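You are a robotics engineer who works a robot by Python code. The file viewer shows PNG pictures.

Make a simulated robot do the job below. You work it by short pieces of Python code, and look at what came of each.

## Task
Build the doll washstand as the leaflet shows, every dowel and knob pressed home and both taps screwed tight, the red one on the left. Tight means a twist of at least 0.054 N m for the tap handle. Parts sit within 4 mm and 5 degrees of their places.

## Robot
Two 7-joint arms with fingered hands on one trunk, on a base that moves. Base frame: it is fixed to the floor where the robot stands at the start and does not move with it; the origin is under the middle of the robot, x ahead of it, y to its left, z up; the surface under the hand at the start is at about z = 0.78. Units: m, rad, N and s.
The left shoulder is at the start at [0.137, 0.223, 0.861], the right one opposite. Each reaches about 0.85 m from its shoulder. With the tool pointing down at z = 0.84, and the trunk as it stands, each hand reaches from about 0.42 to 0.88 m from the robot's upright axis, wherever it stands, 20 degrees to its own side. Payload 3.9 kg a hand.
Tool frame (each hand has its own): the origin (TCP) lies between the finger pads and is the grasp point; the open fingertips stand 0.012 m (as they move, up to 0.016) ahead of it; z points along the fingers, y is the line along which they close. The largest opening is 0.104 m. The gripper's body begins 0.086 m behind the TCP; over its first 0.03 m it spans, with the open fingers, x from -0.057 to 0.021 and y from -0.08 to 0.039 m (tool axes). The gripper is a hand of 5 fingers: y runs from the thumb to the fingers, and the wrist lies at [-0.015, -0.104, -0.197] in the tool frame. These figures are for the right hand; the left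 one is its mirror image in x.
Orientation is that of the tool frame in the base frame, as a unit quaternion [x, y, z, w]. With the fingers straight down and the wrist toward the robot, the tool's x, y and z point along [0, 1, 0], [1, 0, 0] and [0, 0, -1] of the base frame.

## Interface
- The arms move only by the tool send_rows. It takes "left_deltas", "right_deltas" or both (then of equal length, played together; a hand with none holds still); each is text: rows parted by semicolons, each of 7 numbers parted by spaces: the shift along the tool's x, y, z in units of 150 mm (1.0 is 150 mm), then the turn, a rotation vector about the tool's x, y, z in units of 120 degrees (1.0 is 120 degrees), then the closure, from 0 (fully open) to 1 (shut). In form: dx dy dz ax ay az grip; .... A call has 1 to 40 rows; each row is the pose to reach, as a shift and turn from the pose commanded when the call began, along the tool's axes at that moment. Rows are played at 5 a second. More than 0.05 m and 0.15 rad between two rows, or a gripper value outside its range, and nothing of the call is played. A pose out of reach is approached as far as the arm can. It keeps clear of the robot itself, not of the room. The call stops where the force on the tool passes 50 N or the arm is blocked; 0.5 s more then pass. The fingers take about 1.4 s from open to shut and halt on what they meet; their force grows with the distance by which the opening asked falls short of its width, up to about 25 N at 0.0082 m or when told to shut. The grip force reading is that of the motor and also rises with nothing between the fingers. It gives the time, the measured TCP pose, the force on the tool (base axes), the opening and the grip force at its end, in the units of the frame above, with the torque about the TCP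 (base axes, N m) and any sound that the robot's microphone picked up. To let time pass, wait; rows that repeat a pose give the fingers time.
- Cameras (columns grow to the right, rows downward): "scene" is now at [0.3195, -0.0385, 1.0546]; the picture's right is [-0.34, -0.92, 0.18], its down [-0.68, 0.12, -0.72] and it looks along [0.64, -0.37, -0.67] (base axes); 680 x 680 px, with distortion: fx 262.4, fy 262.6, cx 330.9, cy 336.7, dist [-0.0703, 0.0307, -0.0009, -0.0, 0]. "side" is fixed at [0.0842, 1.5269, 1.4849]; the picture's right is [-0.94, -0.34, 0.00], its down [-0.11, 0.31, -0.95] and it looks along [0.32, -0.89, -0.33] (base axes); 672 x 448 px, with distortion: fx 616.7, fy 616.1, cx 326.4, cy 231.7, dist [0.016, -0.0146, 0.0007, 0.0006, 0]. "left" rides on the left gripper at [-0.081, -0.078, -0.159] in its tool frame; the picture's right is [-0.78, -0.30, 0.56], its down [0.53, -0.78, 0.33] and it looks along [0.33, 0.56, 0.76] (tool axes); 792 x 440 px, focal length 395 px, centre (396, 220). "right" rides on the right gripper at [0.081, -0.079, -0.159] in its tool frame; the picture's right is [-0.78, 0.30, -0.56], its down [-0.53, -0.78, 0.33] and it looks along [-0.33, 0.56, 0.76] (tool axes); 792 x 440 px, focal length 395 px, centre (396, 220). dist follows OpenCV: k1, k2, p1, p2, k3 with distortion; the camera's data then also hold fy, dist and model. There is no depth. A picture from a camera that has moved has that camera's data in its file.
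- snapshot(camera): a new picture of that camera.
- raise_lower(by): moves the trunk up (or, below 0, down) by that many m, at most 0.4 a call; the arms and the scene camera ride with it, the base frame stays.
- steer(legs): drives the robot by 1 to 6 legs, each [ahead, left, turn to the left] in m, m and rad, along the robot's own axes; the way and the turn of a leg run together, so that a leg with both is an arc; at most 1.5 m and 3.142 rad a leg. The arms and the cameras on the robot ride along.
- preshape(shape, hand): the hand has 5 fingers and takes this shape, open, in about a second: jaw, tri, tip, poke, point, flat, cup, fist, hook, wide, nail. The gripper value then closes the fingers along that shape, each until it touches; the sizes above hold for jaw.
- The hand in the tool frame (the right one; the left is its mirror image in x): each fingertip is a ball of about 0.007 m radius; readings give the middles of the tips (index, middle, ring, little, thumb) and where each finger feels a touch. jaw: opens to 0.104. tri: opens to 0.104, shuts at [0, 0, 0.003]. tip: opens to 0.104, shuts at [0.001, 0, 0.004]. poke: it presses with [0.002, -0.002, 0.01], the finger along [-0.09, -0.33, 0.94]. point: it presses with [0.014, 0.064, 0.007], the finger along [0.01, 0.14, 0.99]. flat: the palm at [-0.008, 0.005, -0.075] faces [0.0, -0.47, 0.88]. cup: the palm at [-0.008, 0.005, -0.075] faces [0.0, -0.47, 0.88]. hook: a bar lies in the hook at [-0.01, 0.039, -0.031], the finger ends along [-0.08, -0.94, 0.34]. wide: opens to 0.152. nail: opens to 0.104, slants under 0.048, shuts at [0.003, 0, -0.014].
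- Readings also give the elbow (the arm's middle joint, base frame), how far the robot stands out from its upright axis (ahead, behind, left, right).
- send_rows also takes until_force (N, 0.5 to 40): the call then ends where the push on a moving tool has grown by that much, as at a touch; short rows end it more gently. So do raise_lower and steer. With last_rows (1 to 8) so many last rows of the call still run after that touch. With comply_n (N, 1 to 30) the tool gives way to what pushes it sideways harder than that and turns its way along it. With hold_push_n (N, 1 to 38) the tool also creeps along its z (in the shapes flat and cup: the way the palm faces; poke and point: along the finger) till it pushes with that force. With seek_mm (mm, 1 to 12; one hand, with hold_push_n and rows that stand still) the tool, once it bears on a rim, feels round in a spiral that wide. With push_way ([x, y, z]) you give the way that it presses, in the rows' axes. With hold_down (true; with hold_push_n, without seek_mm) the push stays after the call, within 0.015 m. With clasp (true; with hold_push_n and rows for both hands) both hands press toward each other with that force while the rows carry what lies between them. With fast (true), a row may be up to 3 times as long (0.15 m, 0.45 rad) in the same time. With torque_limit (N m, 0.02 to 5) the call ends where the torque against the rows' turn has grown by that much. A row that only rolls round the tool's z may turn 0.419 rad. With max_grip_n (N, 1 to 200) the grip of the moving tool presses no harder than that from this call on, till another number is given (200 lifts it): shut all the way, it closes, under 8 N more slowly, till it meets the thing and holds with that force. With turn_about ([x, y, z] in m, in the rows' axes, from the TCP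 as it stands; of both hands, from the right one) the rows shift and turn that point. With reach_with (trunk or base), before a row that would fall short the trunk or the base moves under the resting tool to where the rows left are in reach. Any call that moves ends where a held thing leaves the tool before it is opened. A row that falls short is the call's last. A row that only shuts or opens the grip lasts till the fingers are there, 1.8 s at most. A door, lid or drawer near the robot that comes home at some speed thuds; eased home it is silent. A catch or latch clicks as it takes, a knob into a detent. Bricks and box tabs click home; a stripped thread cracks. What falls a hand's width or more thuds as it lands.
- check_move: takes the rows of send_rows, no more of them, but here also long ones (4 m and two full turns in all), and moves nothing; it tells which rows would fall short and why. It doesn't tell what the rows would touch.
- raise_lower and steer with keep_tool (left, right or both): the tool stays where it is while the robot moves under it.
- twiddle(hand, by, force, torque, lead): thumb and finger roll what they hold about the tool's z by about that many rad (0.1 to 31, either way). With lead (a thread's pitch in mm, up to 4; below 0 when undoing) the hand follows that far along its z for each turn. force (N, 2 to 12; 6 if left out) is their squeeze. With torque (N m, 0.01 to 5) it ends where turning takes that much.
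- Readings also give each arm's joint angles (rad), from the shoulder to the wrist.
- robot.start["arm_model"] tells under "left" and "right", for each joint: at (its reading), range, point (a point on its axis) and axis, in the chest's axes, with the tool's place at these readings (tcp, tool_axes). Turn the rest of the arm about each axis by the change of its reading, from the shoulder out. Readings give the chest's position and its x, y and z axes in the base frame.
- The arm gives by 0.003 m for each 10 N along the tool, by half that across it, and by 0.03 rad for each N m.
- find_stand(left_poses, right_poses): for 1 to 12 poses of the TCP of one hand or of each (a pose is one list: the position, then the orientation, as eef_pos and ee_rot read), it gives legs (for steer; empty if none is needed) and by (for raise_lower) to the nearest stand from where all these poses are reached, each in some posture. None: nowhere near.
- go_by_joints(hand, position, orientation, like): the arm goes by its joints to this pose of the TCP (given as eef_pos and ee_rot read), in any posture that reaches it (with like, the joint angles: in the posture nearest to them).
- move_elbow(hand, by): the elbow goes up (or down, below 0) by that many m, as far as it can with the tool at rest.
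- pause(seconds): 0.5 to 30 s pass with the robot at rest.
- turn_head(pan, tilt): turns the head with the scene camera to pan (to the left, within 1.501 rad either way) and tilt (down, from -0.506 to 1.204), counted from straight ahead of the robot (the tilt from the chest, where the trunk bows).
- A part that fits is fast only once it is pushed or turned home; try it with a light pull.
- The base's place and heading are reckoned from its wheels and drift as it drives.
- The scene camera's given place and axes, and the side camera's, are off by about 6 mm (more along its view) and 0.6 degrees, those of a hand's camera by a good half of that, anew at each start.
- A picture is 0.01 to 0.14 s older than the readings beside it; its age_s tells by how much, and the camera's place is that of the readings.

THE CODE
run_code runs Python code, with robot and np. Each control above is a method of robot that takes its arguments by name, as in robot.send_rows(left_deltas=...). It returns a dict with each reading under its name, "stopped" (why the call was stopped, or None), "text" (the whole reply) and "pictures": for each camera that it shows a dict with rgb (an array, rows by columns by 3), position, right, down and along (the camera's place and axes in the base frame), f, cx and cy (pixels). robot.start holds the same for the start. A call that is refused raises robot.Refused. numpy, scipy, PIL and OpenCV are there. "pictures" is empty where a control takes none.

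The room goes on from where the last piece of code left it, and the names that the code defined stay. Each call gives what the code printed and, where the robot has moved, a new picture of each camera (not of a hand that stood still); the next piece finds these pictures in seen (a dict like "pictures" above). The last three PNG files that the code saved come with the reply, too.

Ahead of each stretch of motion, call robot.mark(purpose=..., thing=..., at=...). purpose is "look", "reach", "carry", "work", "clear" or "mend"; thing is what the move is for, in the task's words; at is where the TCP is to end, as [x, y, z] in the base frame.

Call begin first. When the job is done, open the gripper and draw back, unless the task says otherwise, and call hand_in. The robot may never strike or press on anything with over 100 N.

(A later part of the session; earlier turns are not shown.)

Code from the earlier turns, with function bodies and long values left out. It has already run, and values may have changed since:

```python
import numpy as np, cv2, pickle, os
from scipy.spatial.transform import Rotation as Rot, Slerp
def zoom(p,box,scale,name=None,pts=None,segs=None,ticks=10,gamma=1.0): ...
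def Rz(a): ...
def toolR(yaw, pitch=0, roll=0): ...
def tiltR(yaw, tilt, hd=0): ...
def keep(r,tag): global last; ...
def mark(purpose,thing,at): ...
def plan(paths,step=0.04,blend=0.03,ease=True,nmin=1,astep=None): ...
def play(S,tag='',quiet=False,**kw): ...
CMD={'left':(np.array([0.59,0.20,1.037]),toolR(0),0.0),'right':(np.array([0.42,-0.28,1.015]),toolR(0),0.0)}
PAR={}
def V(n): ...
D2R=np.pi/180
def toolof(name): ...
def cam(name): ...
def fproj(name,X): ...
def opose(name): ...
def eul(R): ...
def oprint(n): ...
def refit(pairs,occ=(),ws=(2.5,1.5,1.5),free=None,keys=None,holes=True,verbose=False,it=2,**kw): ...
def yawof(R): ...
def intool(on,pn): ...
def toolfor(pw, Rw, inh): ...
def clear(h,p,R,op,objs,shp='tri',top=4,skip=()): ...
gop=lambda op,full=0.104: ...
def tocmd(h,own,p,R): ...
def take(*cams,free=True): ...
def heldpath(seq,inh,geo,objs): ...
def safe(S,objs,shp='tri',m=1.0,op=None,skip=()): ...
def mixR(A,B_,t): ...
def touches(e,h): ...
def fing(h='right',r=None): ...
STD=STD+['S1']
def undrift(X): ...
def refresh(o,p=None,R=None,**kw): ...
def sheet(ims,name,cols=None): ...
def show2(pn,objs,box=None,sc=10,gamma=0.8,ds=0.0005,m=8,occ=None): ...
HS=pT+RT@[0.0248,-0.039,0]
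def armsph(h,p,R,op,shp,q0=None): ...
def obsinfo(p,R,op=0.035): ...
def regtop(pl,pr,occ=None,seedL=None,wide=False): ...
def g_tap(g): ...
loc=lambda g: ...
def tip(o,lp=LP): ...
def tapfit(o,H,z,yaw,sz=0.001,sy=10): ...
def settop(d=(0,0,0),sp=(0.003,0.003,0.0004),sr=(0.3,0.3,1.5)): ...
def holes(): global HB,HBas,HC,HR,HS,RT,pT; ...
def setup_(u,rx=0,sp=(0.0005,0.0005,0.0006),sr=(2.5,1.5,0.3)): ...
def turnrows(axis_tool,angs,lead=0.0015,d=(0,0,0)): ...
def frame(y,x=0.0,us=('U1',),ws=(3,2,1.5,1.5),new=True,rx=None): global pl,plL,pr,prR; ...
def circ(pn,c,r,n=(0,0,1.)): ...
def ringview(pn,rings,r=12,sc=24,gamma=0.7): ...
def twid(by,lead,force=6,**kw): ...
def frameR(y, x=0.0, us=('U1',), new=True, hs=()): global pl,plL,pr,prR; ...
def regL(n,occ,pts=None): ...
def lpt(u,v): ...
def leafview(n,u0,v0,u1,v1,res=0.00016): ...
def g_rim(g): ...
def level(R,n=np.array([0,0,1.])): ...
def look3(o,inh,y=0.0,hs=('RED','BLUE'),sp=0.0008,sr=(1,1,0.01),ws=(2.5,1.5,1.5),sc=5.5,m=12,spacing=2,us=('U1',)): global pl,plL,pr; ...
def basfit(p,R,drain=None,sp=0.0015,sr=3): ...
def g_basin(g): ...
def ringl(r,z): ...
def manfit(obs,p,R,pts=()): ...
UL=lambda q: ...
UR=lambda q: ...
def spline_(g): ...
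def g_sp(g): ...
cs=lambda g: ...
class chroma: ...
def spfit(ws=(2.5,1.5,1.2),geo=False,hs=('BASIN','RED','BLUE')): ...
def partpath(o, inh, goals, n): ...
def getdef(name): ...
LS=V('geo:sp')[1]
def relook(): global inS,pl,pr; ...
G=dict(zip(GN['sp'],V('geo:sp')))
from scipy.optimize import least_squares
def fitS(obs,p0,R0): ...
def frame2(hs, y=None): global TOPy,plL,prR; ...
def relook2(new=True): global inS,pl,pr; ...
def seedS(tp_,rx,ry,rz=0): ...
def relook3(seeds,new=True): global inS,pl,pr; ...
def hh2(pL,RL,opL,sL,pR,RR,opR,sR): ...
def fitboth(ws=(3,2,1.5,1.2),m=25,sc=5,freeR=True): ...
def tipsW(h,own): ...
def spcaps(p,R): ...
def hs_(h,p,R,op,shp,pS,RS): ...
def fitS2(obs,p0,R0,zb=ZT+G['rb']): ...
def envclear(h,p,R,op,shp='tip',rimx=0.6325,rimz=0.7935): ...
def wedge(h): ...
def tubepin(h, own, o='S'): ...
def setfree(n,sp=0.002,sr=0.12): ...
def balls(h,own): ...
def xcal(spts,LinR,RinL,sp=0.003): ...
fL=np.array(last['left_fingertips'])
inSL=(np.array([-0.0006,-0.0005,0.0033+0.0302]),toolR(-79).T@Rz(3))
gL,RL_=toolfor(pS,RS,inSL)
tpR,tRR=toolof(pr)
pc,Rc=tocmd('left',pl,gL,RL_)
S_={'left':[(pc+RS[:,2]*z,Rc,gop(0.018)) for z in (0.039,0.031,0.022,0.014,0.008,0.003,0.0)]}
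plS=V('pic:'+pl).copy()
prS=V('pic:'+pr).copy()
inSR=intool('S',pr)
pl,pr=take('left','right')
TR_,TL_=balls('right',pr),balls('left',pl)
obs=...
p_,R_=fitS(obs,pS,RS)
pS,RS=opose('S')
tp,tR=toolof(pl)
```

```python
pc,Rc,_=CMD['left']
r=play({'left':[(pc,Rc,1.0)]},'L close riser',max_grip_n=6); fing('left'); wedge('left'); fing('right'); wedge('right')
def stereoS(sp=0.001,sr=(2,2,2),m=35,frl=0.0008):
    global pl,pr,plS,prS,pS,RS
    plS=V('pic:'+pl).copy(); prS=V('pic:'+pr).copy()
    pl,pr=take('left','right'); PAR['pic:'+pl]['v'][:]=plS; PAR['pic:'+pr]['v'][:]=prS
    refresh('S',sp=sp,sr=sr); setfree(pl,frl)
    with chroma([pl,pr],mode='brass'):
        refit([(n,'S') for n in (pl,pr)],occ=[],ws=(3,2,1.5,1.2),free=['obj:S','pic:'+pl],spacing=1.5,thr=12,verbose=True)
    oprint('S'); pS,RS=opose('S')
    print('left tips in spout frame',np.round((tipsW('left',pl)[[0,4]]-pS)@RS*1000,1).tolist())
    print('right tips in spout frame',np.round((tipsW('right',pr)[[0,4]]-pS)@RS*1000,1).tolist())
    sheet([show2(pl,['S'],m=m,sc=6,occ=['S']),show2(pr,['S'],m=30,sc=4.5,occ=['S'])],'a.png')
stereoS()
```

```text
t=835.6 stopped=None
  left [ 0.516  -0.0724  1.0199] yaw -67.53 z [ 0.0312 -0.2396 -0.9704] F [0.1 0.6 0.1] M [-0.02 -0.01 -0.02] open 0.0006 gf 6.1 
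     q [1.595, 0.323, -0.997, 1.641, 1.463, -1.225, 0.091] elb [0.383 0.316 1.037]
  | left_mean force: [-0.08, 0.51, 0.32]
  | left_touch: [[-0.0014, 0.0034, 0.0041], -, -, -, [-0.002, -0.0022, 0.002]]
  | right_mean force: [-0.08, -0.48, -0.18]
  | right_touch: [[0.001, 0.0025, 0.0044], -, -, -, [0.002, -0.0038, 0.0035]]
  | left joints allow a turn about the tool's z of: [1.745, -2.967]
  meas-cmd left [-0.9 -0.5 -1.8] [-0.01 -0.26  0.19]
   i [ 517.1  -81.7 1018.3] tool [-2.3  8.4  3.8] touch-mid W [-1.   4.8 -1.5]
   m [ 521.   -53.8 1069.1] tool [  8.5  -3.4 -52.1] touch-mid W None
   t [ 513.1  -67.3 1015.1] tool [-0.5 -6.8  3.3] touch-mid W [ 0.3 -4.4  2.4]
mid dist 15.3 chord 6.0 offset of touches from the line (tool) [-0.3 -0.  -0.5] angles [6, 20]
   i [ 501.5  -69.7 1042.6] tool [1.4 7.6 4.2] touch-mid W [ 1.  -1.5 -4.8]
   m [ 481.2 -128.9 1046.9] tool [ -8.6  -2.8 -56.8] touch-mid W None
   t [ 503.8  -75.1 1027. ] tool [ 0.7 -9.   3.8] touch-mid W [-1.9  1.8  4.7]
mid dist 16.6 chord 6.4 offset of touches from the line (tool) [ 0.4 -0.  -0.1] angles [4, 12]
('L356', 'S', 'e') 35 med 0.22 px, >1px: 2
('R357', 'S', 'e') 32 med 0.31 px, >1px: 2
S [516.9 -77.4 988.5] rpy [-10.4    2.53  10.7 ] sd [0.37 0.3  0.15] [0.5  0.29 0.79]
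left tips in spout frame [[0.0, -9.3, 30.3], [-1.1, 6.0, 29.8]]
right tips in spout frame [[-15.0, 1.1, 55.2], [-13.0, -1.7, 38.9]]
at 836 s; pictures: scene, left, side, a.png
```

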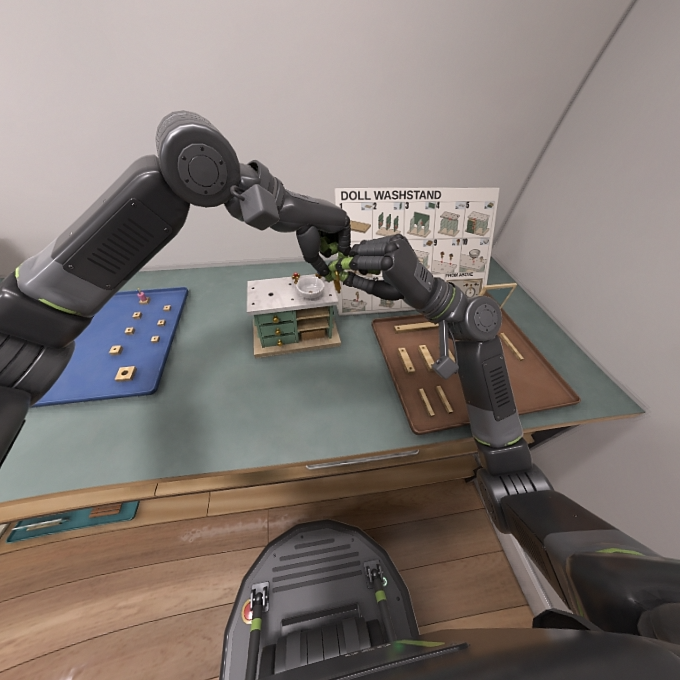

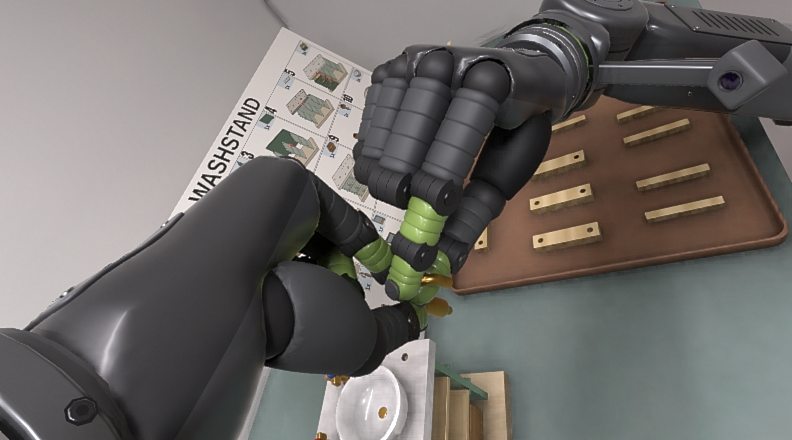

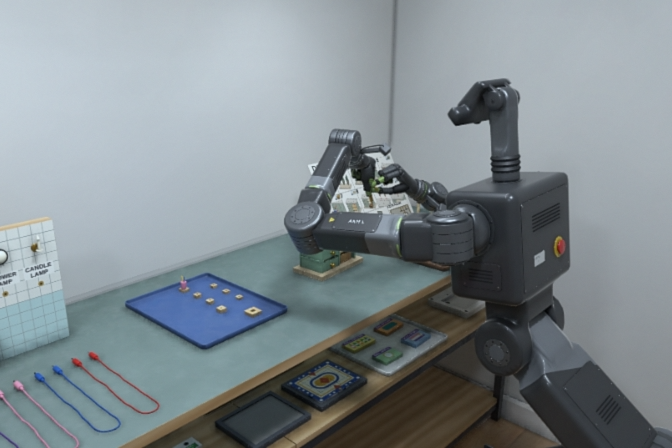

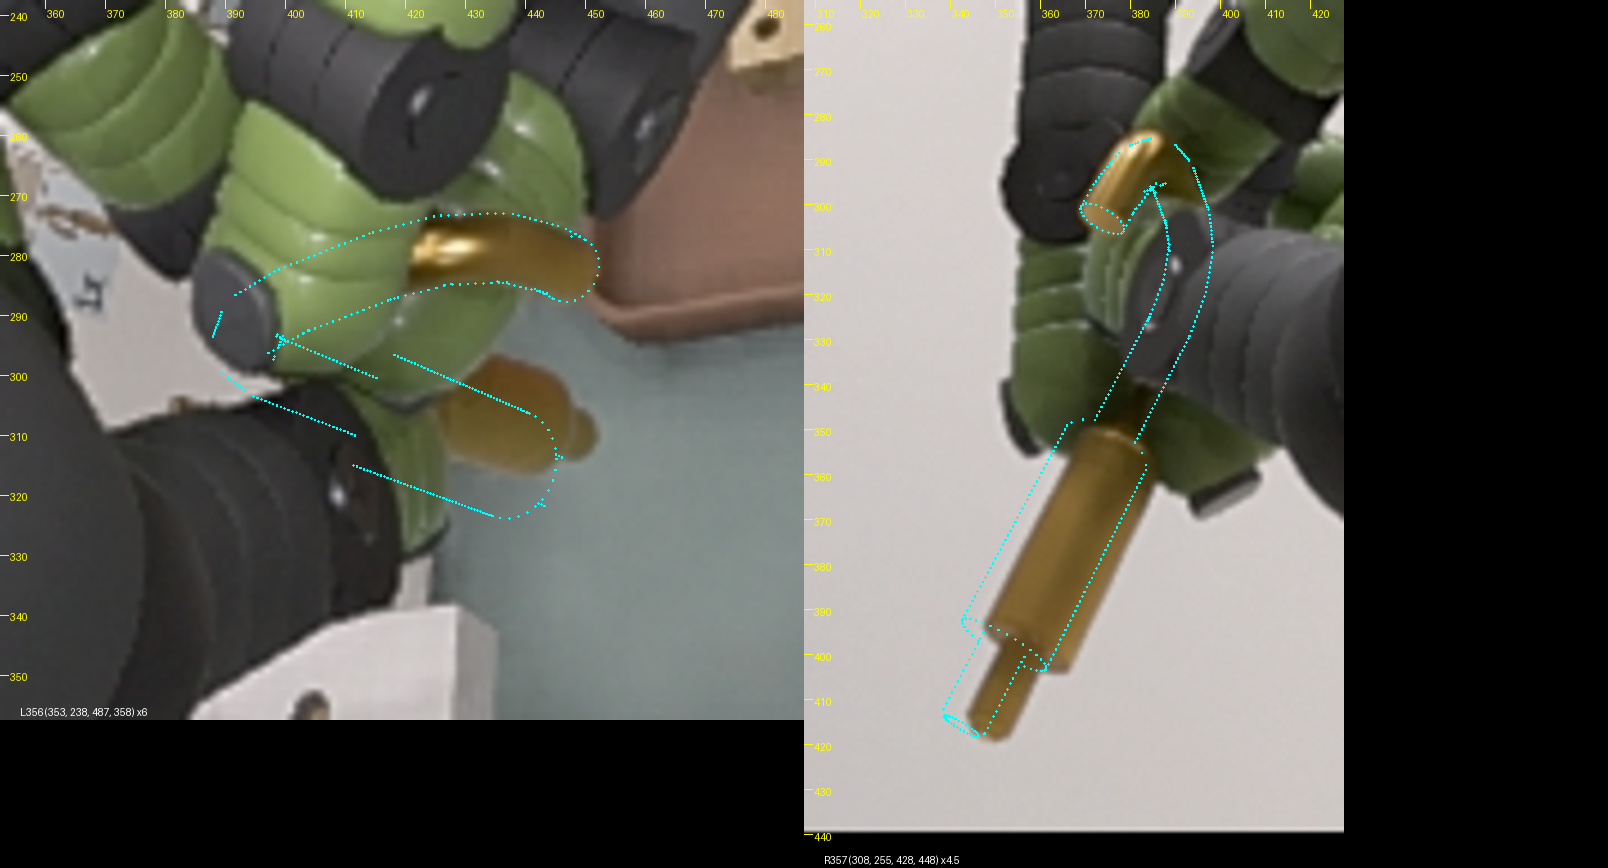

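```python
obs=[(pl,(0,0,-0.0085),(447,309.5),1),(pl,(0,0,0),(438,307),1),(pl,(-G['L'],0,G['zn']),(447,281),1),
     (pr,(0,0,-0.0085),(349,416.5),1),(pr,(0,0,0),(357.5,399.5),1),(pr,(0,0,G['hb']),(377.5,354),1),(pr,(-G['L'],0,G['zn']),(374,303),1)]
def refitS(obs,frl=0.0008):
    global pS,RS
    p_,R_=fitS(obs,*opose('S')); refresh('S',p_,R_,sp=0.001,sr=(2,2,2)); setfree(pl,frl)
    with chroma([pl,pr],mode='brass'):
        refit([(n,'S') for n in (pl,pr)],occ=[],ws=(2,1.5,1.2),free=['obj:S','pic:'+pl],spacing=1.5,thr=12,verbose=True)
    oprint('S'); pS,RS=opose('S')
    print('left tips in spout frame',np.round((tipsW('left',pl)[[0,4]]-pS)@RS*1000,1).tolist())
    print('right tips in spout frame',np.round((tipsW('right',pr)[[0,4]]-pS)@RS*1000,1).tolist())
    sheet([show2(pl,['S'],m=35,sc=6,occ=['S']),show2(pr,['S'],m=30,sc=4.5,occ=['S'])],'a.png')
PAR['pic:'+pl]['v'][:]=plS; refitS(obs); print(tubepin('left',pl),tubepin('right',pr))
tp,tR=toolof(pl); tpR,tRR=toolof(pr); print('right axes in spout frame',np.round(RS.T@tRR,2))
# real-size capsules for the right thumb and index
def rcaps(op):
    a=op/2+0.007; P=[];rr=[]
    for A_,B_,r_ in (((0.0005,-a-0.001,0.0035),(0,-a-0.024,-0.014),0.0076),((0.001,a,0.004),(0.002,a+0.012,-0.011),0.0072),((0.002,a+0.012,-0.011),(0.004,0.032+a*0.45-0.003,-0.034),0.008)):
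        for t in np.linspace(0,1,7): P.append(np.array(A_)+(np.array(B_)-A_)*t); rr.append(r_)
    return np.array(P),np.array(rr)
Xs,rs=spcaps(pS,RS); Pl,rl=rcaps(0.001); Pl=(Pl*[-1,1,1]+[-0.0007,0.001,0])@tR.T+tp
def gaps(d,op):
    P,rr=rcaps(op); P=P@tRR.T+tpR+RS@np.array(d)*1e-3
    return round(float((np.linalg.norm(P[:,None]-Xs[None],axis=2)-rr[:,None]-rs[None]).min())*1e3,1),round(float((np.linalg.norm(P[:,None]-Pl[None],axis=2)-rr[:,None]-rl[None]).min())*1e3,1)
for op in (0.003,0.008,0.012,0.02,0.03,0.036): print(op,gaps((0,0,0),op),gaps((-2,0,0),op),gaps((-3,0,0),op))
for op in (0.009,0.012,0.016):
    for dx,dzz in ((-0.15,0),(-0.3,0),(-0.45,0),(-0.3,0.15),(-0.45,-0.15)):
        print(op,dx,dzz,np.min([gaps((dx*t,-t,dzz*t),op) for t in range(0,25,2)],0))
```

```text
[-0.   0.5  1.   1.2  0.2  0.7  0.6  1.8  0.3 -0.1  0.6 -1.   1.  -0.9]
('L356', 'S', 'e') 46 med 0.26 px, >1px: 0
('R357', 'S', 'e') 110 med 0.18 px, >1px: 1
S [516.1 -80.5 989.2] rpy [-13.37   4.79   6.02] sd [0.34 0.26 0.08] [0.26 0.22 0.4 ]
left tips in spout frame [[1.4, -7.2, 30.4], [-0.8, 7.9, 30.6]]
right tips in spout frame [[-16.8, 0.4, 54.3], [-13.8, -1.5, 38.0]]
[[ 1.  -2.2 30. ]
 [-1.2  3.1 31.9]] [[-15.5  -0.   49.3]
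 [-15.8  -0.6  42.9]]
right axes in spout frame [[-0.79 -0.16  0.59]
 [ 0.59  0.07  0.8 ]
 [-0.17  0.98  0.04]]
0.003 (-1.3, 2.2) (-1.2, 3.7) (-0.9, 4.4)
0.008 (1.2, 1.2) (1.2, 2.7) (0.2, 3.4)
0.012 (3.1, 0.6) (1.7, 2.1) (0.7, 2.8)
0.02 (2.5, 0.1) (3.5, 1.5) (2.6, 2.3)
0.03 (0.0, 0.6) (1.9, 2.2) (2.8, 2.9)
0.036 (-1.0, 1.6) (0.9, 3.2) (1.9, 3.9)
0.009 -0.15 0 [1.7 1. ]
0.009 -0.3 0 [1.7 1. ]
0.009 -0.45 0 [1.7 1. ]
0.009 -0.3 0.15 [1.7 1. ]
0.009 -0.45 -0.15 [1.5 1. ]
0.012 -0.15 0 [3.1 0.6]
0.012 -0.3 0 [3.1 0.6]
0.012 -0.45 0 [3.1 0.6]
0.012 -0.3 0.15 [3.1 0.6]
0.012 -0.45 -0.15 [3.  0.6]
0.016 -0.15 0 [2.8 0.2]
0.016 -0.3 0 [2.8 0.2]
0.016 -0.45 0 [2.8 0.2]
0.016 -0.3 0.15 [2.8 0.2]
0.016 -0.45 -0.15 [2.8 0.2]
at 836 s; pictures: a.png
```

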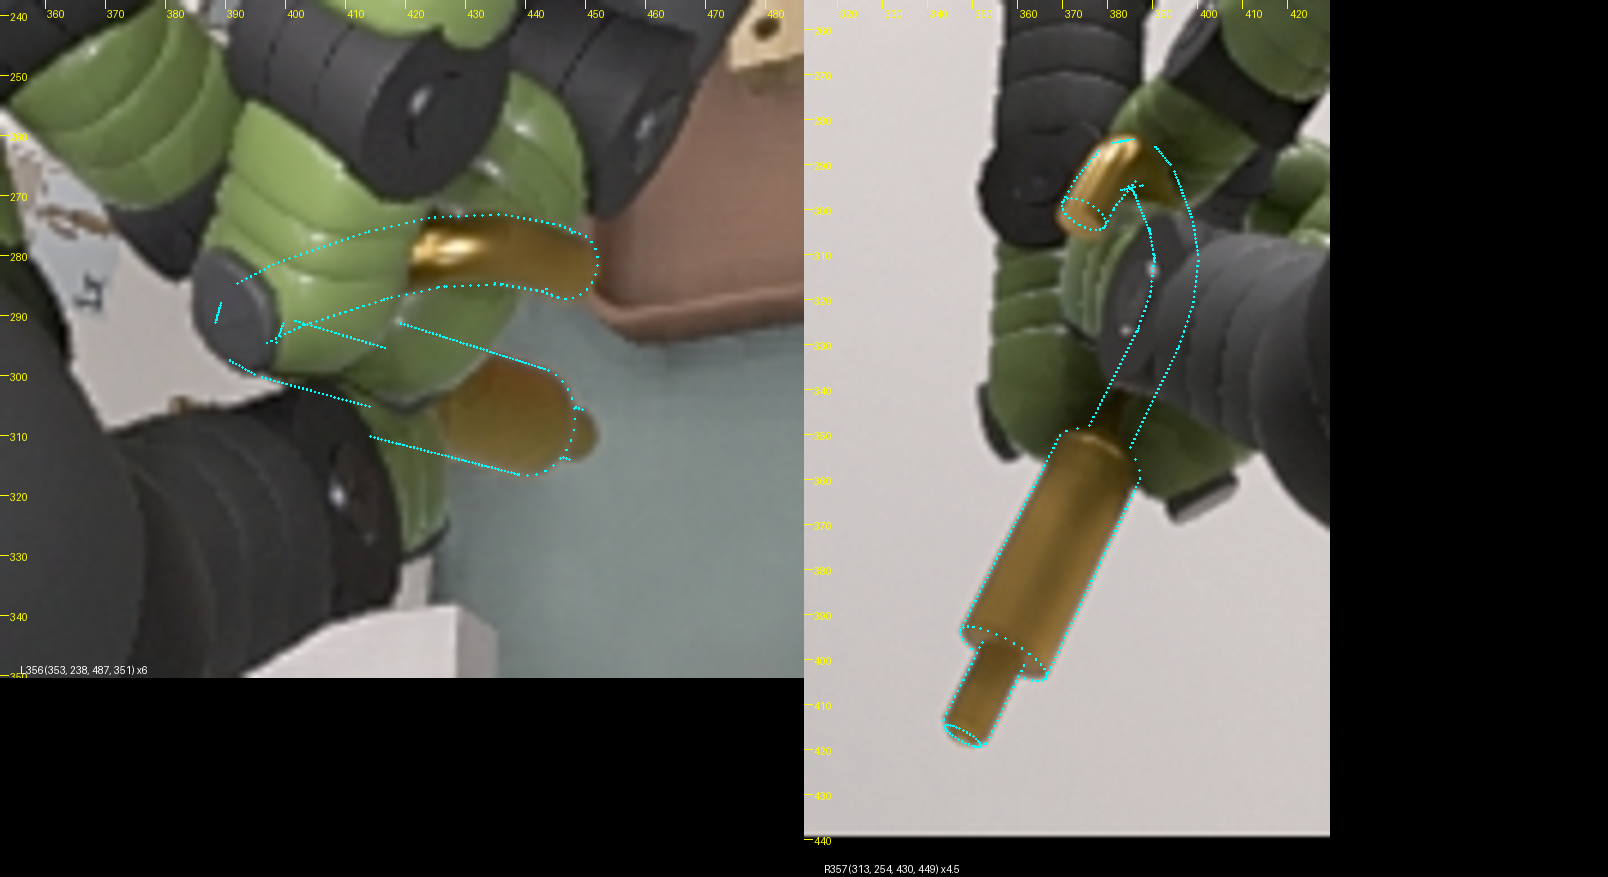

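```python
pc,Rc,_=CMD['right']
d=RS@np.array([-0.33,-1,0.0]); 
mark('mend','spout',pc+d*0.03)
r=play({'right':[(pc,Rc,gop(0.011))]},'R open'); fing('left'); fing('right')
tl=touches(last,'left')
if r['stopped'] is None and tl and tl[0] is not None and tl[4] is not None:
    r=play({'right':[(pc+d*t,Rc,gop(0.011)) for t in (0.002,0.005,0.009,0.014,0.021,0.027,0.030)]},'R out'); fing('left'); wedge('left')
stereoS()
```

```text
t=837.0 stopped=None
  right [ 0.5014 -0.076   1.0366] yaw 112.15 z [ 0.4928  0.8483 -0.1937] F [-0.6 -0.7  0.6] M [-0.   -0.02  0.01] open 0.0107 gf 0.1 
     q [0.531, 0.375, -0.068, 2.009, 1.991, -0.806, -1.197] elb [ 0.199 -0.335  0.79 ]
  | left_mean force: [0.55, 0.17, -0.11]
  | left_touch: [[-0.0012, 0.0035, 0.0043], -, -, -, [-0.0013, -0.0026, 0.0031]]
  | right_mean force: [-0.57, -0.15, 0.48]
  | right_touch: [-, -, -, -, [-0.0022, -0.0173, 0.0109]]
  | right joints allow a turn about the tool's z of: [0.349, -2.967]
  meas-cmd right [-0.5 -1.   0. ] [-0.01 -0.13  0.1 ]
   i [ 517.2  -81.8 1018. ] tool [-2.3  8.4  3.8] touch-mid W [-0.8  4.7 -1.7]
   m [ 521.8  -53.7 1075.4] tool [  8.8  -1.7 -58.5] touch-mid W None
   t [ 513.2  -67.3 1014.8] tool [-0.5 -6.8  3.3] touch-mid W [ 0.8 -4.   1.2]
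   i [ 501.4  -68.  1046.2] tool [ 1.2 11.4  4.9] touch-mid W None
   m [ 481.1 -128.8 1047. ] tool [ -8.6  -2.8 -56.8] touch-mid W None
   t [ 503.2  -77.6 1021.4] tool [  1.3 -15.1   2.5] touch-mid W [ 7.4  4.9 -2.9]
t=838.9 stopped=None
  right [ 0.4948 -0.1051  1.045 ] yaw 111.98 z [ 0.4943  0.8476 -0.1929] F [-0.1  0.4 -0.6] M [ 0.02 -0.    0.  ] open 0.0084 gf 0.1 
     q [0.515, 0.417, 0.01, 2.014, 2.049, -0.855, -1.182] elb [ 0.193 -0.349  0.791]
  | left_touch: [[-0.0024, 0.0037, 0.0044], -, -, -, [-0.0028, -0.002, 0.004]]
  | right joints allow a turn about the tool's z of: [0.524, -2.793]
  meas-cmd right [-0.8 -0.   0.7] [ 0.08 -0.07 -0.01]
   i [ 517.   -82.  1018.4] tool [-2.3  8.4  3.8] touch-mid W [-1.8  4.  -1.7]
   m [ 521.6  -53.9 1075.8] tool [  8.8  -1.7 -58.5] touch-mid W None
   t [ 512.5  -66.9 1015.1] tool [-0.7 -7.6  3.3] touch-mid W [ 0.2 -6.   0.8]
mid dist 16.1 chord 5.7 offset of touches from the line (tool) [-1.  -0.1  0.6] angles [11, 16]
('L358', 'S', 'e') 106 med 0.18 px, >1px: 6
('R359', 'S', 'e') 159 med 0.23 px, >1px: 4
S [517.4 -80.  989.9] rpy [-12.27   3.95   7.42] sd [0.28 0.26 0.09] [0.14 0.17 0.22]
left tips in spout frame [[2.2, -6.5, 31.2], [-0.1, 9.4, 31.1]]
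right tips in spout frame [[-27.5, -27.9, 60.7], [-23.4, -32.1, 34.6]]
at 839 s; pictures: scene, right, side, a.png
```

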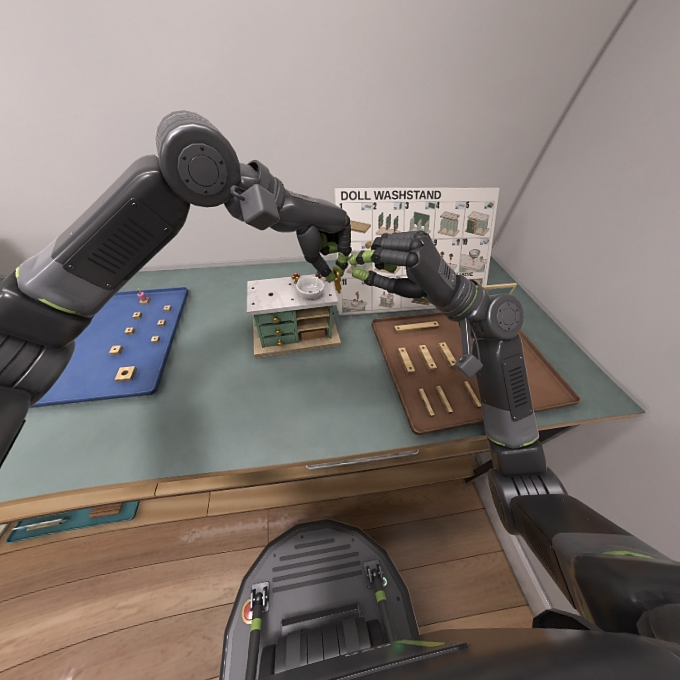

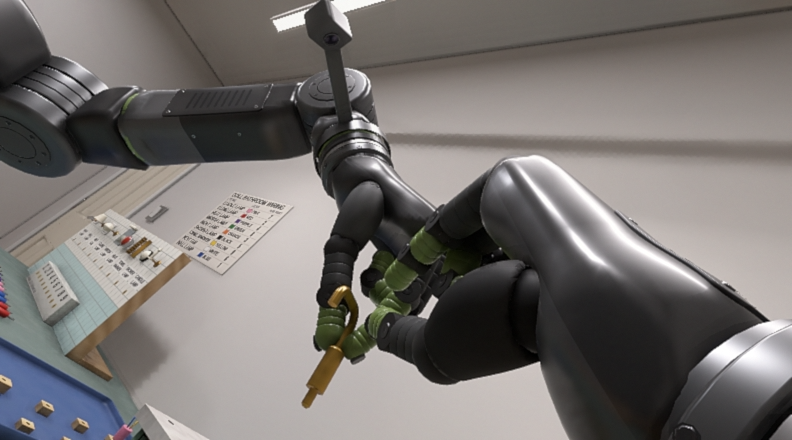

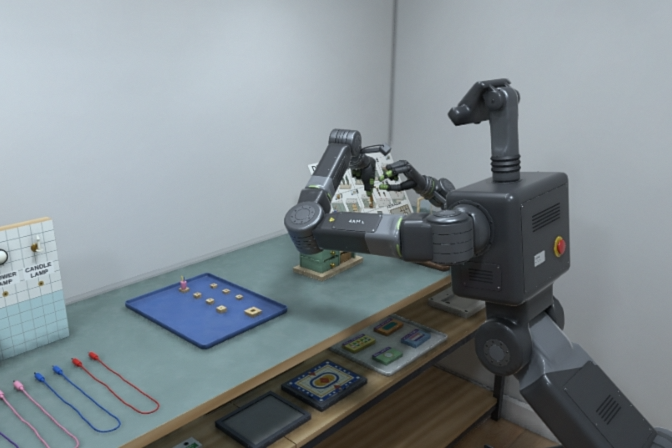

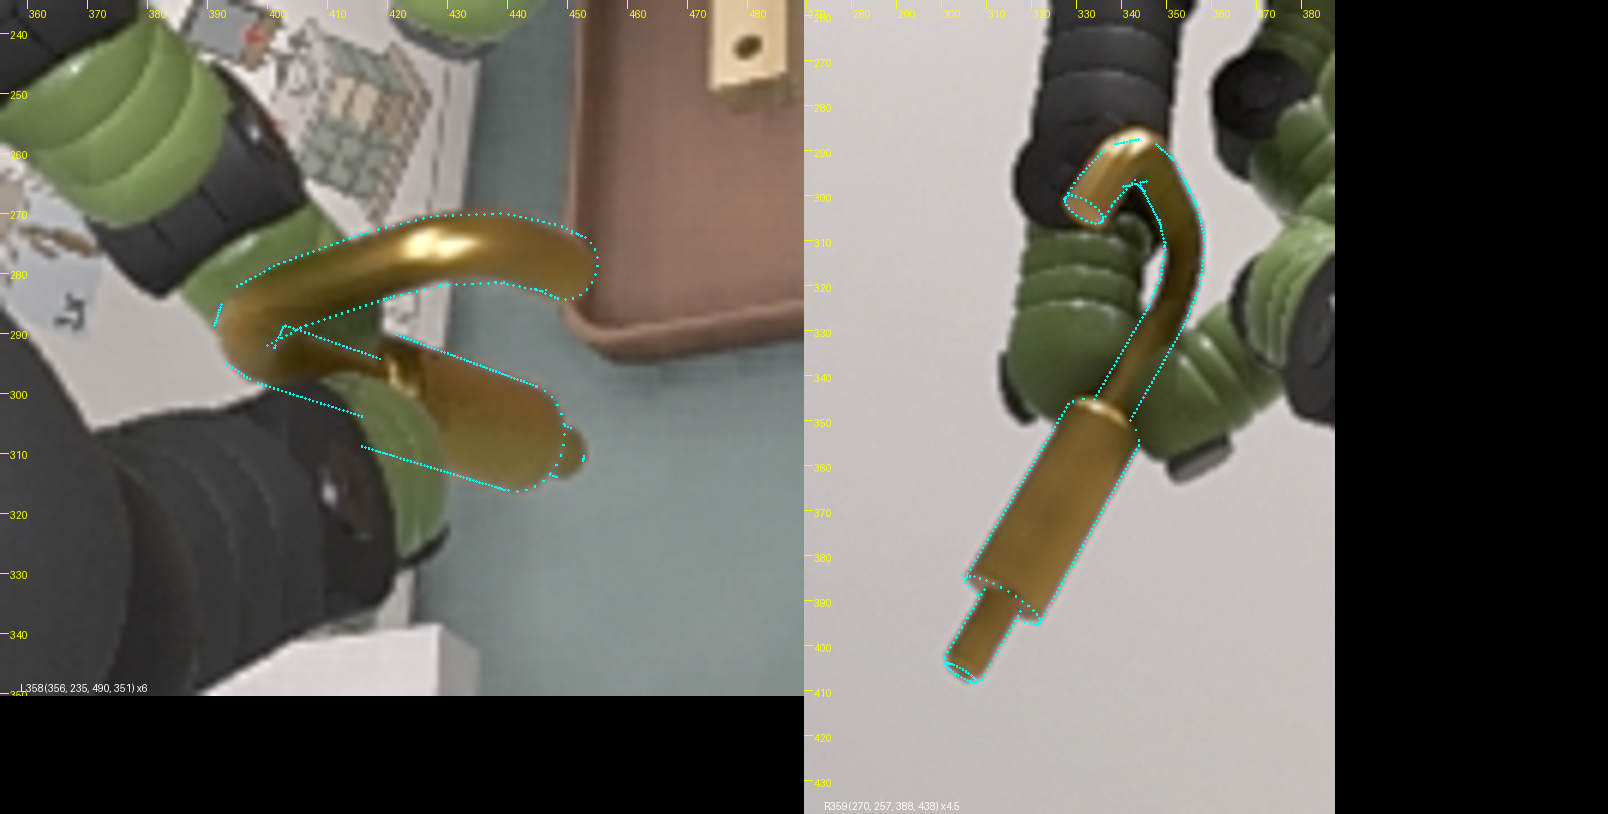

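```python
inS=intool('S',pl); print(inS[0]*1000,eul(np.diag([1.,-1,-1])@inS[1]))
Rg=Rz(3.0); offL=np.array([0.0022,0.0008,0.0006])
g1,R1=toolfor(HS+[0,0,LS+0.012],Rg,inS); print(g1,yawof(R1),R1[:,2])
for z,op in ((0,0.002),(-0.0204,0.002),(-0.0225,0.002),(-0.0225,0.012)): print(z,op,clear('left',g1+[0,0,z],R1,op,['RED','BLUE','BASIN','TOP'],'tip'))
pc,Rc,_=CMD['left']; pr0,Rr0,_=CMD['right']; pO=np.array([0.645,-0.165,0.933]); RO=tiltR(32,44,35)
S_=plan({'left':[(np.array([0.60,-0.045,1.025]),mixR(Rc,R1,0.85),1.0),(g1-offL+[0,0,0.03],R1,1.0),(g1-offL,R1,1.0)],
         'right':[(np.array([0.53,-0.16,1.03]),mixR(Rr0,RO,0.3),gop(0.011)),(np.array([0.61,-0.175,0.975]),mixR(Rr0,RO,0.8),gop(0.011)),(pO,RO,gop(0.011))]},step=0.014,blend=0.02,astep=0.11)
print(len(S_['left']))
ok=safe(S_,['TOP','BASIN','BLUE','RED','U1'],'tip')
hc=[hh2(a[0]+offL,a[1],0.002,'tip',b[0],b[1],0.011,'tip')[0] for a,b in zip(S_['left'],S_['right'])]; print(hc)
print(heldpath([(s[0]+offL,s[1],1) for s in S_['left']],inS,'sp',['BASIN','RED','BLUE','TOP']),min(hs_('right',b[0],b[1],0.011,'tip',a[0]+offL+a[1]@inS[0],a[1]@inS[1]) for a,b in zip(S_['left'],S_['right'])),min(envclear('right',s[0],s[1],0.011)[0] for s in S_['right']))
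```

```text
[-4.6299  0.1512 34.6272] [  1.67   3.77 -13.78]
[ 0.6402 -0.0372  0.969 ] 16.90349005017898 [ 0.0672 -0.0257 -0.9974]
0 0.002 [(22.4, 'RED', 'thumb'), (23.9, 'BASIN', 'thumb'), (24.7, 'BLUE', 'i1'), (43.6, 'TOP', 'thumb')]
-0.0204 0.002 [(5.5, 'RED', 'thumb'), (6.5, 'BASIN', 'thumb'), (8.2, 'BLUE', 'i1'), (23.2, 'TOP', 'thumb')]
-0.0225 0.002 [(3.8, 'RED', 'thumb'), (5.2, 'BASIN', 'thumb'), (6.8, 'BLUE', 'i1'), (21.1, 'TOP', 'thumb')]
-0.0225 0.012 [(0.8, 'RED', 'thumb'), (3.7, 'BLUE', 'i1'), (5.5, 'BASIN', 'thumb'), (20.9, 'TOP', 'thumb')]
23
left clear [(22.7, 'BASIN', 'thumb', 67), (23.3, 'BASIN', 'thumb', 66), (24.0, 'BASIN', 'thumb', 65)]
right clear [(64.3, 'TOP', 'i1', 67), (64.8, 'TOP', 'i1', 66), (65.3, 'TOP', 'i1', 65)]
left 23 rows; sim err 0.0002 margin 0.53 elbow zmin 1.04 q end [ 1.67  0.14 -1.07  1.    1.52 -1.31 -0.5 ] elb [0.39 0.26 1.06]
right 23 rows; sim err 0.0002 margin 0.51 elbow zmin 0.79 q end [ 0.76  0.63 -0.34  1.81  0.99 -0.72 -0.07] elb [ 0.24 -0.41  0.85]
every row is in reach
[18.2, 22.7, 29.8, 38.3, 47.5, 57.2, 65.2, 69.8, 73.9, 78.3, 81.8, 84.4, 86.2, 87.6, 89.0, 90.5, 91.6, 91.2, 88.6, 84.5, 81.4, 79.8, 79.1]
[(23.9, 'BASIN', 22), (25.9, 'BASIN', 21), (29.9, 'BASIN', 20), (36.2, 'BASIN', 19)] (24.3, 'i1') (74.1, 'leaf', 'i1')
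at 839 s; pictures: scene, side
```

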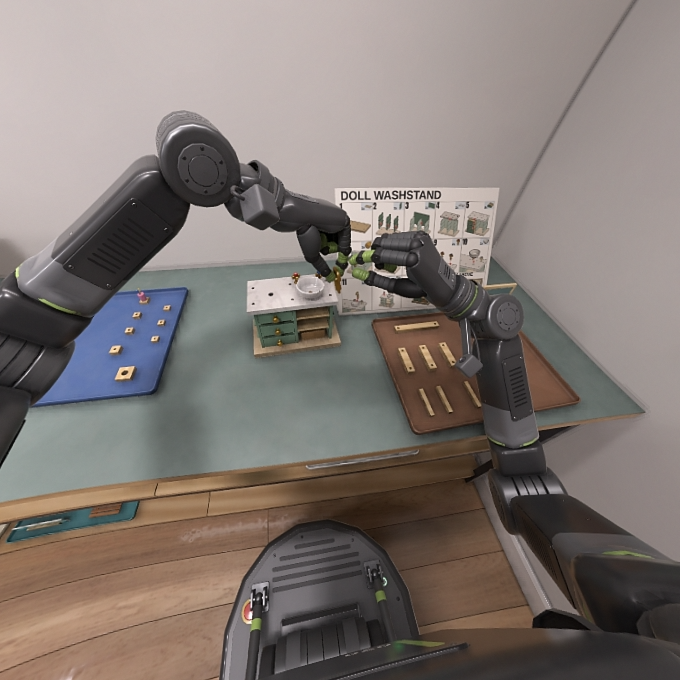

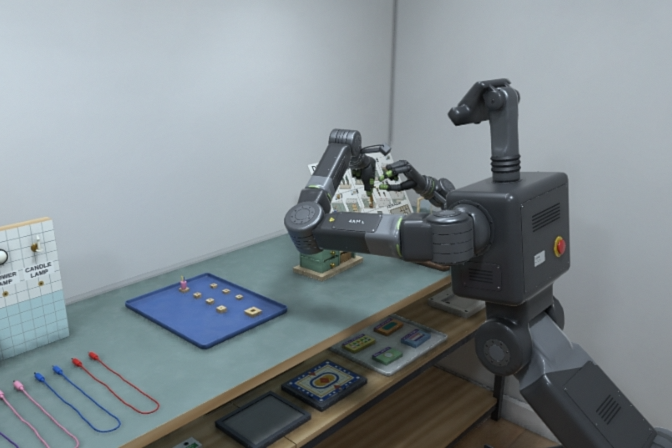

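```python
mark('carry','spout',g1)
r=play(S_,'carry spout'); fing('left'); wedge('left')
prR=V('pic:R335').copy(); plL=np.r_[0.0022,0.0008,0.0006,V('pic:L334')[3:]]
pl,pr=take('left','right')
PAR['pic:'+pr]['v'][:]=prR; PAR['pic:'+pl]['v'][:]=plL
tp,tR=toolof(pl); refresh('S',tp+tR@inS[0],tR@inS[1],sp=0.0012,sr=(2,2,2))
oc=STD+['BASIN','RED','BLUE','S']
PAR['pic:'+pr]['m'][:]=prR; PAR['pic:'+pr]['s'][:3]=0.001; PAR['pic:'+pr]['s'][3:]=0.2*D2R
refit([(pr,'TOP'),(pr,'board')],occ=oc,free=['pic:'+pr],ws=(4,3,2,1.5)); prR=V('pic:'+pr).copy()
relook2(False)
show2(pr,['TOP','board'],box=(0,60,400,440),sc=2.5,occ=STD+['BASIN'],ds=0.001).save('b.png')
```

```text
t=844.0 stopped=None
  left [ 0.6371 -0.0382  0.9691] yaw -73.09 z [ 0.0692 -0.0288 -0.9972] F [-0.1 -0.2 -0.3] M [ 0.    0.04 -0.02] open 0.0001 gf 6.3 
     q [1.665, 0.157, -1.072, 1.035, 1.518, -1.309, -0.476] elb [0.394 0.26  1.056]
  right [ 0.6435 -0.1647  0.9326] yaw 30.84 z [ 0.5682  0.4036 -0.7171] F [ 0.6  0.1 -0.7] M [0.   0.   0.02] open 0.0084 gf 0.1 
     q [0.752, 0.644, -0.34, 1.834, 0.986, -0.714, -0.052] elb [ 0.236 -0.407  0.855]
  | left_touch: [[-0.0026, 0.004, 0.0042], -, -, -, [-0.0014, -0.0023, 0.0051]]
  | left joints allow a turn about the tool's z of: [0.524, -2.443]
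  | right joints allow a turn about the tool's z of: [2.269, -3.142]
  meas-cmd left [-0.9 -0.2  0.7] [-0.19 -0.11  0.16]
  meas-cmd right [-1.5  0.3 -0.4] [ 0.26 -0.05  0.19]
   i [637.6 -47.  965.6] tool [-2.3  8.4  3.8] touch-mid W [-1.5  4.1 -0.6]
   m [ 641.   -32.3 1027.9] tool [  8.8  -1.7 -58.5] touch-mid W None
   t [634.5 -31.2 965.4] tool [-0.7 -7.6  3.3] touch-mid W [ 1.  -5.3 -1.6]
mid dist 16.1 chord 6.5 offset of touches from the line (tool) [-0.4 -0.1  1.1] angles [12, 17]
TOP [ -0.22   0.45 120.24] [-0.16  0.09 -0.09] R361 [ 0.87 -0.02  1.41 -0.12 -0.09 -0.12] [('e', 222, 0.36), ('h', 10, 0.54)]
L360 [ 2.54 -0.15  1.08 -0.02 -0.09  0.06] [('e', 217, 0.1), ('h', 6, 0.76)]
('L360', 'S', 'e') 118 med 0.19 px, >1px: 3
('R361', 'S', 'e') 124 med 0.24 px, >1px: 2
S [638.1 -40.2 935. ] rpy [-0.28 -0.24  3.61] sd [0.07 0.05 0.06] [0.13 0.13 0.21]
in tool [-4.7678 -0.2902 34.0384] [  1.56   3.62 -13.34] hole-tip [  0.0658   0.7121 -12.7727]
at 844 s; pictures: scene, right, left, side, a.png, b.png
```

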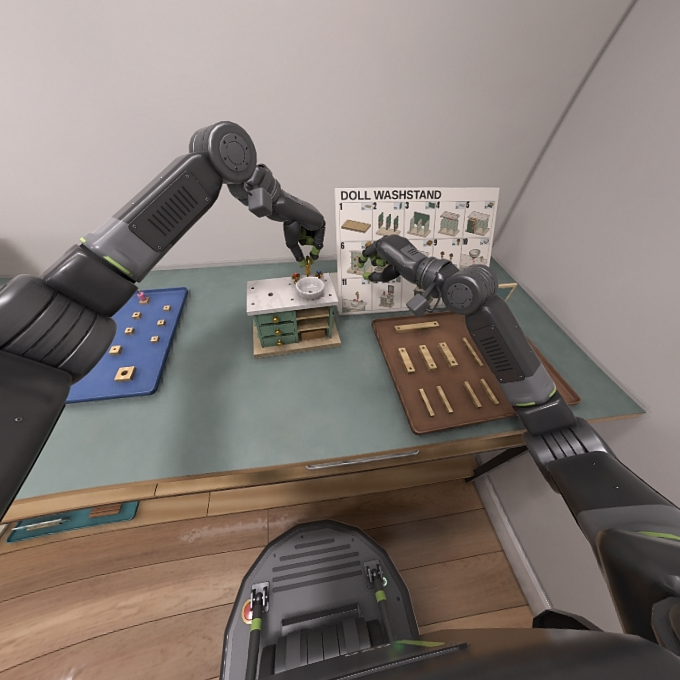

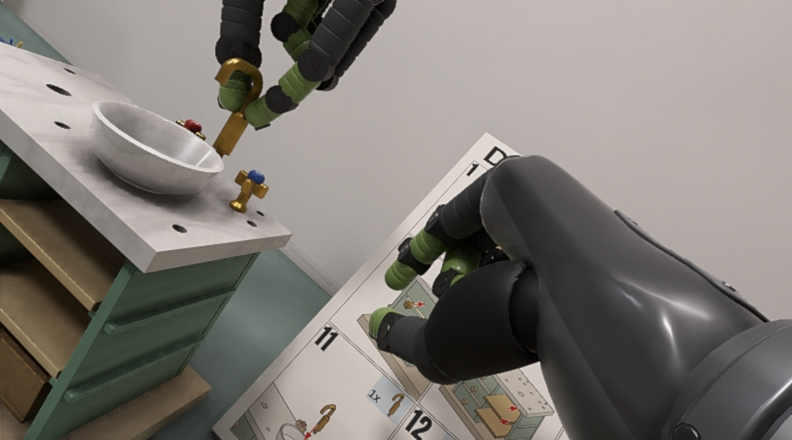

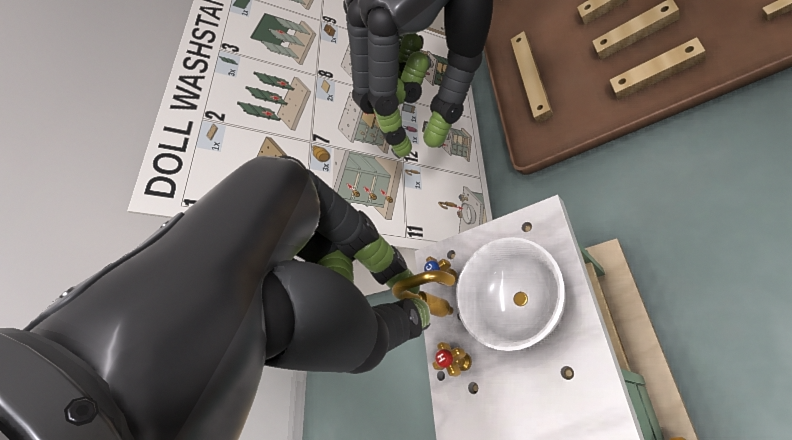

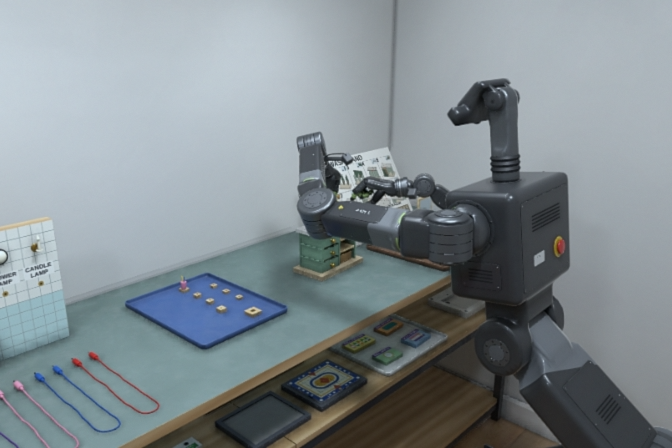

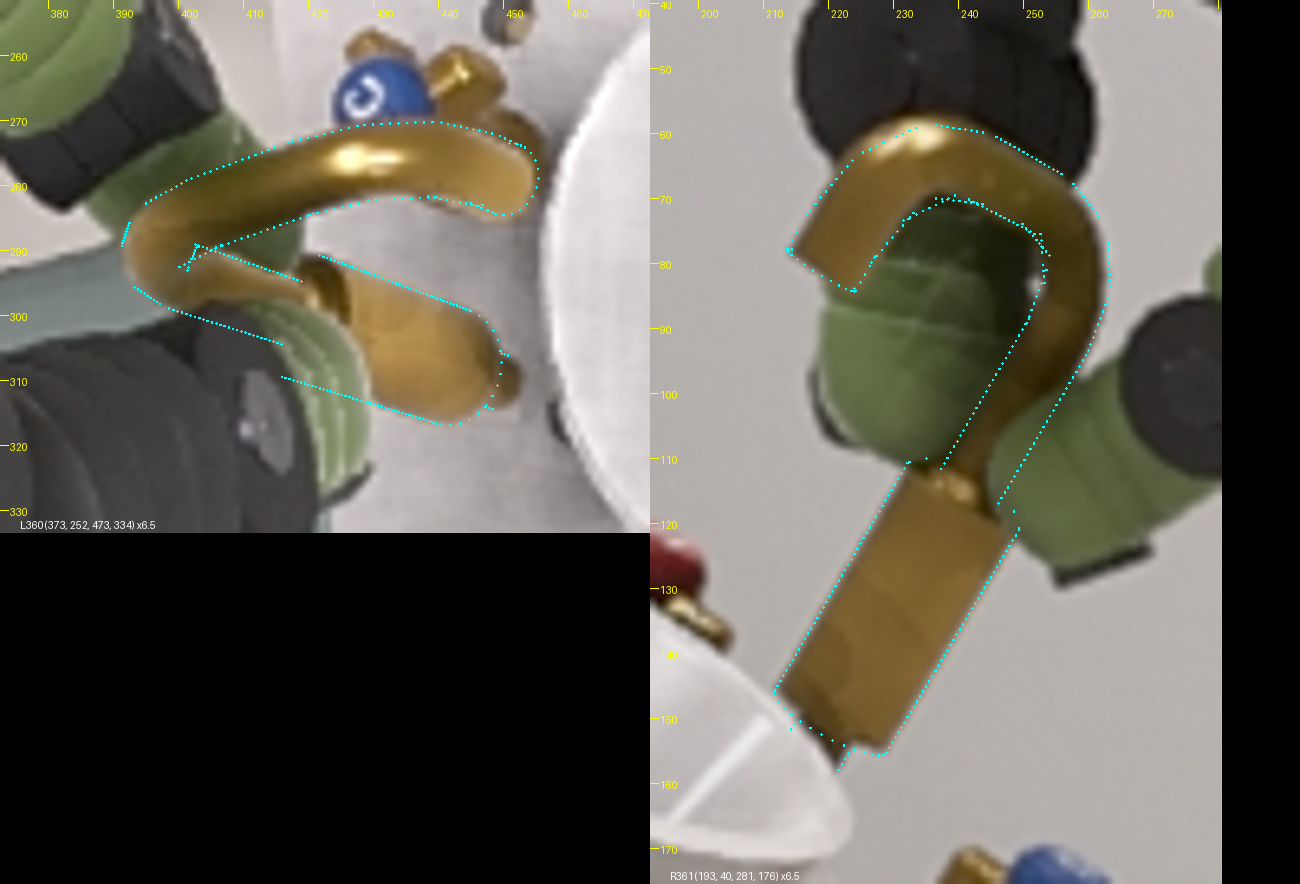

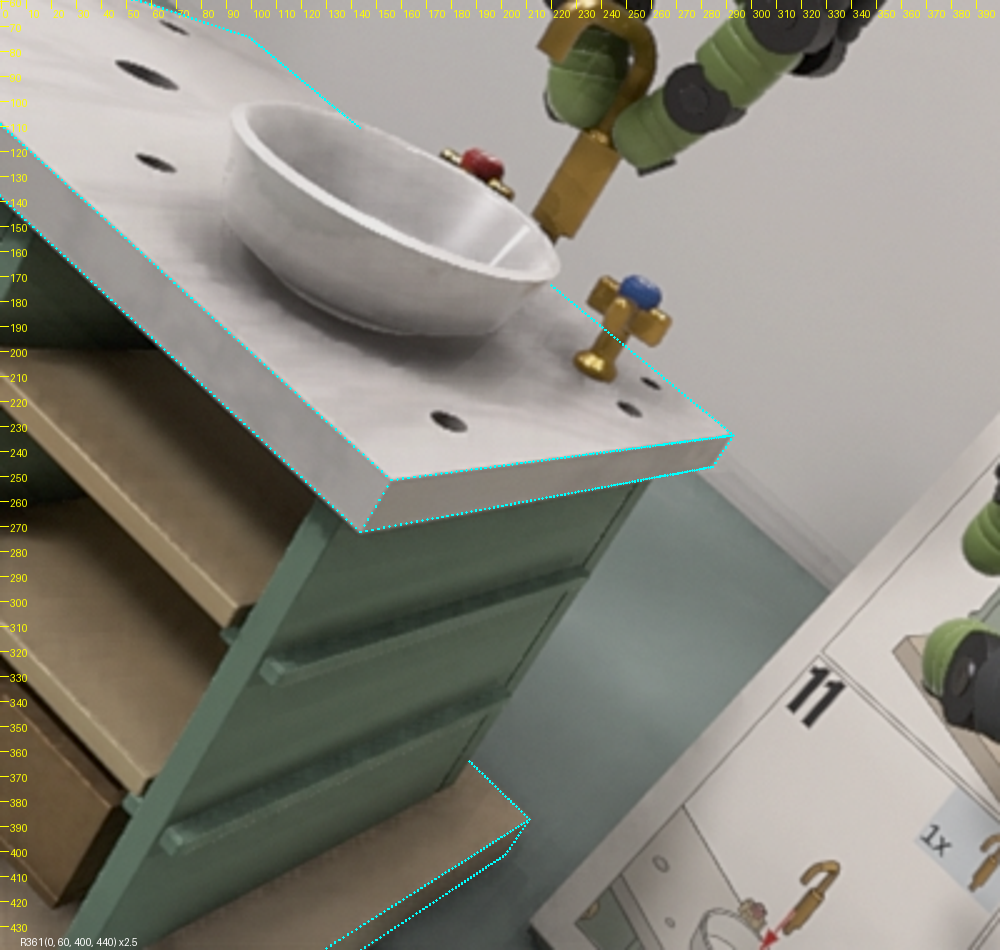

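```python
p,R,g=CMD['left']; d=HS-tip('S',LS)+[0,0,0.0022]
mark('carry','spout',p+d)
r=play({'left':[(p+d*t,R,g) for t in (0.25,0.65,0.92,1)]},'sp over hole')
relook2()
```

```text
t=845.2 stopped=None
  left [ 0.6367 -0.0378  0.9571] yaw -73.09 z [ 0.0692 -0.0288 -0.9972] F [ 0.2  0.8 -0.6] M [-0.   -0.02  0.01] open 0.0001 gf 6.0 
     q [1.644, 0.164, -1.075, 1.051, 1.508, -1.295, -0.476] elb [0.396 0.266 1.05 ]
  | left_touch: [[-0.0029, 0.0042, 0.003], -, -, -, [-0.0015, -0.0015, 0.0036]]
  | left joints allow a turn about the tool's z of: [0.524, -2.443]
  meas-cmd left [-1.4 -0.5 -0.8] [-0.19 -0.11  0.16]
TOP [ -0.12   0.47 120.24] [-0.18  0.12 -0.1 ] R363 [ 0.78 -0.07  1.41 -0.1  -0.13 -0.11] [('e', 224, 0.39), ('h', 10, 0.46)]
L362 [ 2.79 -0.22  0.87 -0.03 -0.14  0.05] [('e', 216, 0.15), ('h', 6, 0.68)]
('L362', 'S', 'e') 103 med 0.33 px, >1px: 5
('R363', 'S', 'e') 91 med 0.27 px, >1px: 2
S [637.9 -39.5 924.3] rpy [-0.18 -0.23  3.16] sd [0.1  0.07 0.07] [0.15 0.18 0.22]
in tool [-4.8445 -0.3681 34.0398] [  1.64   3.71 -13.77] hole-tip [ 0.4018  0.1077 -2.0446]
at 845 s; pictures: scene, left, side, a.png
```

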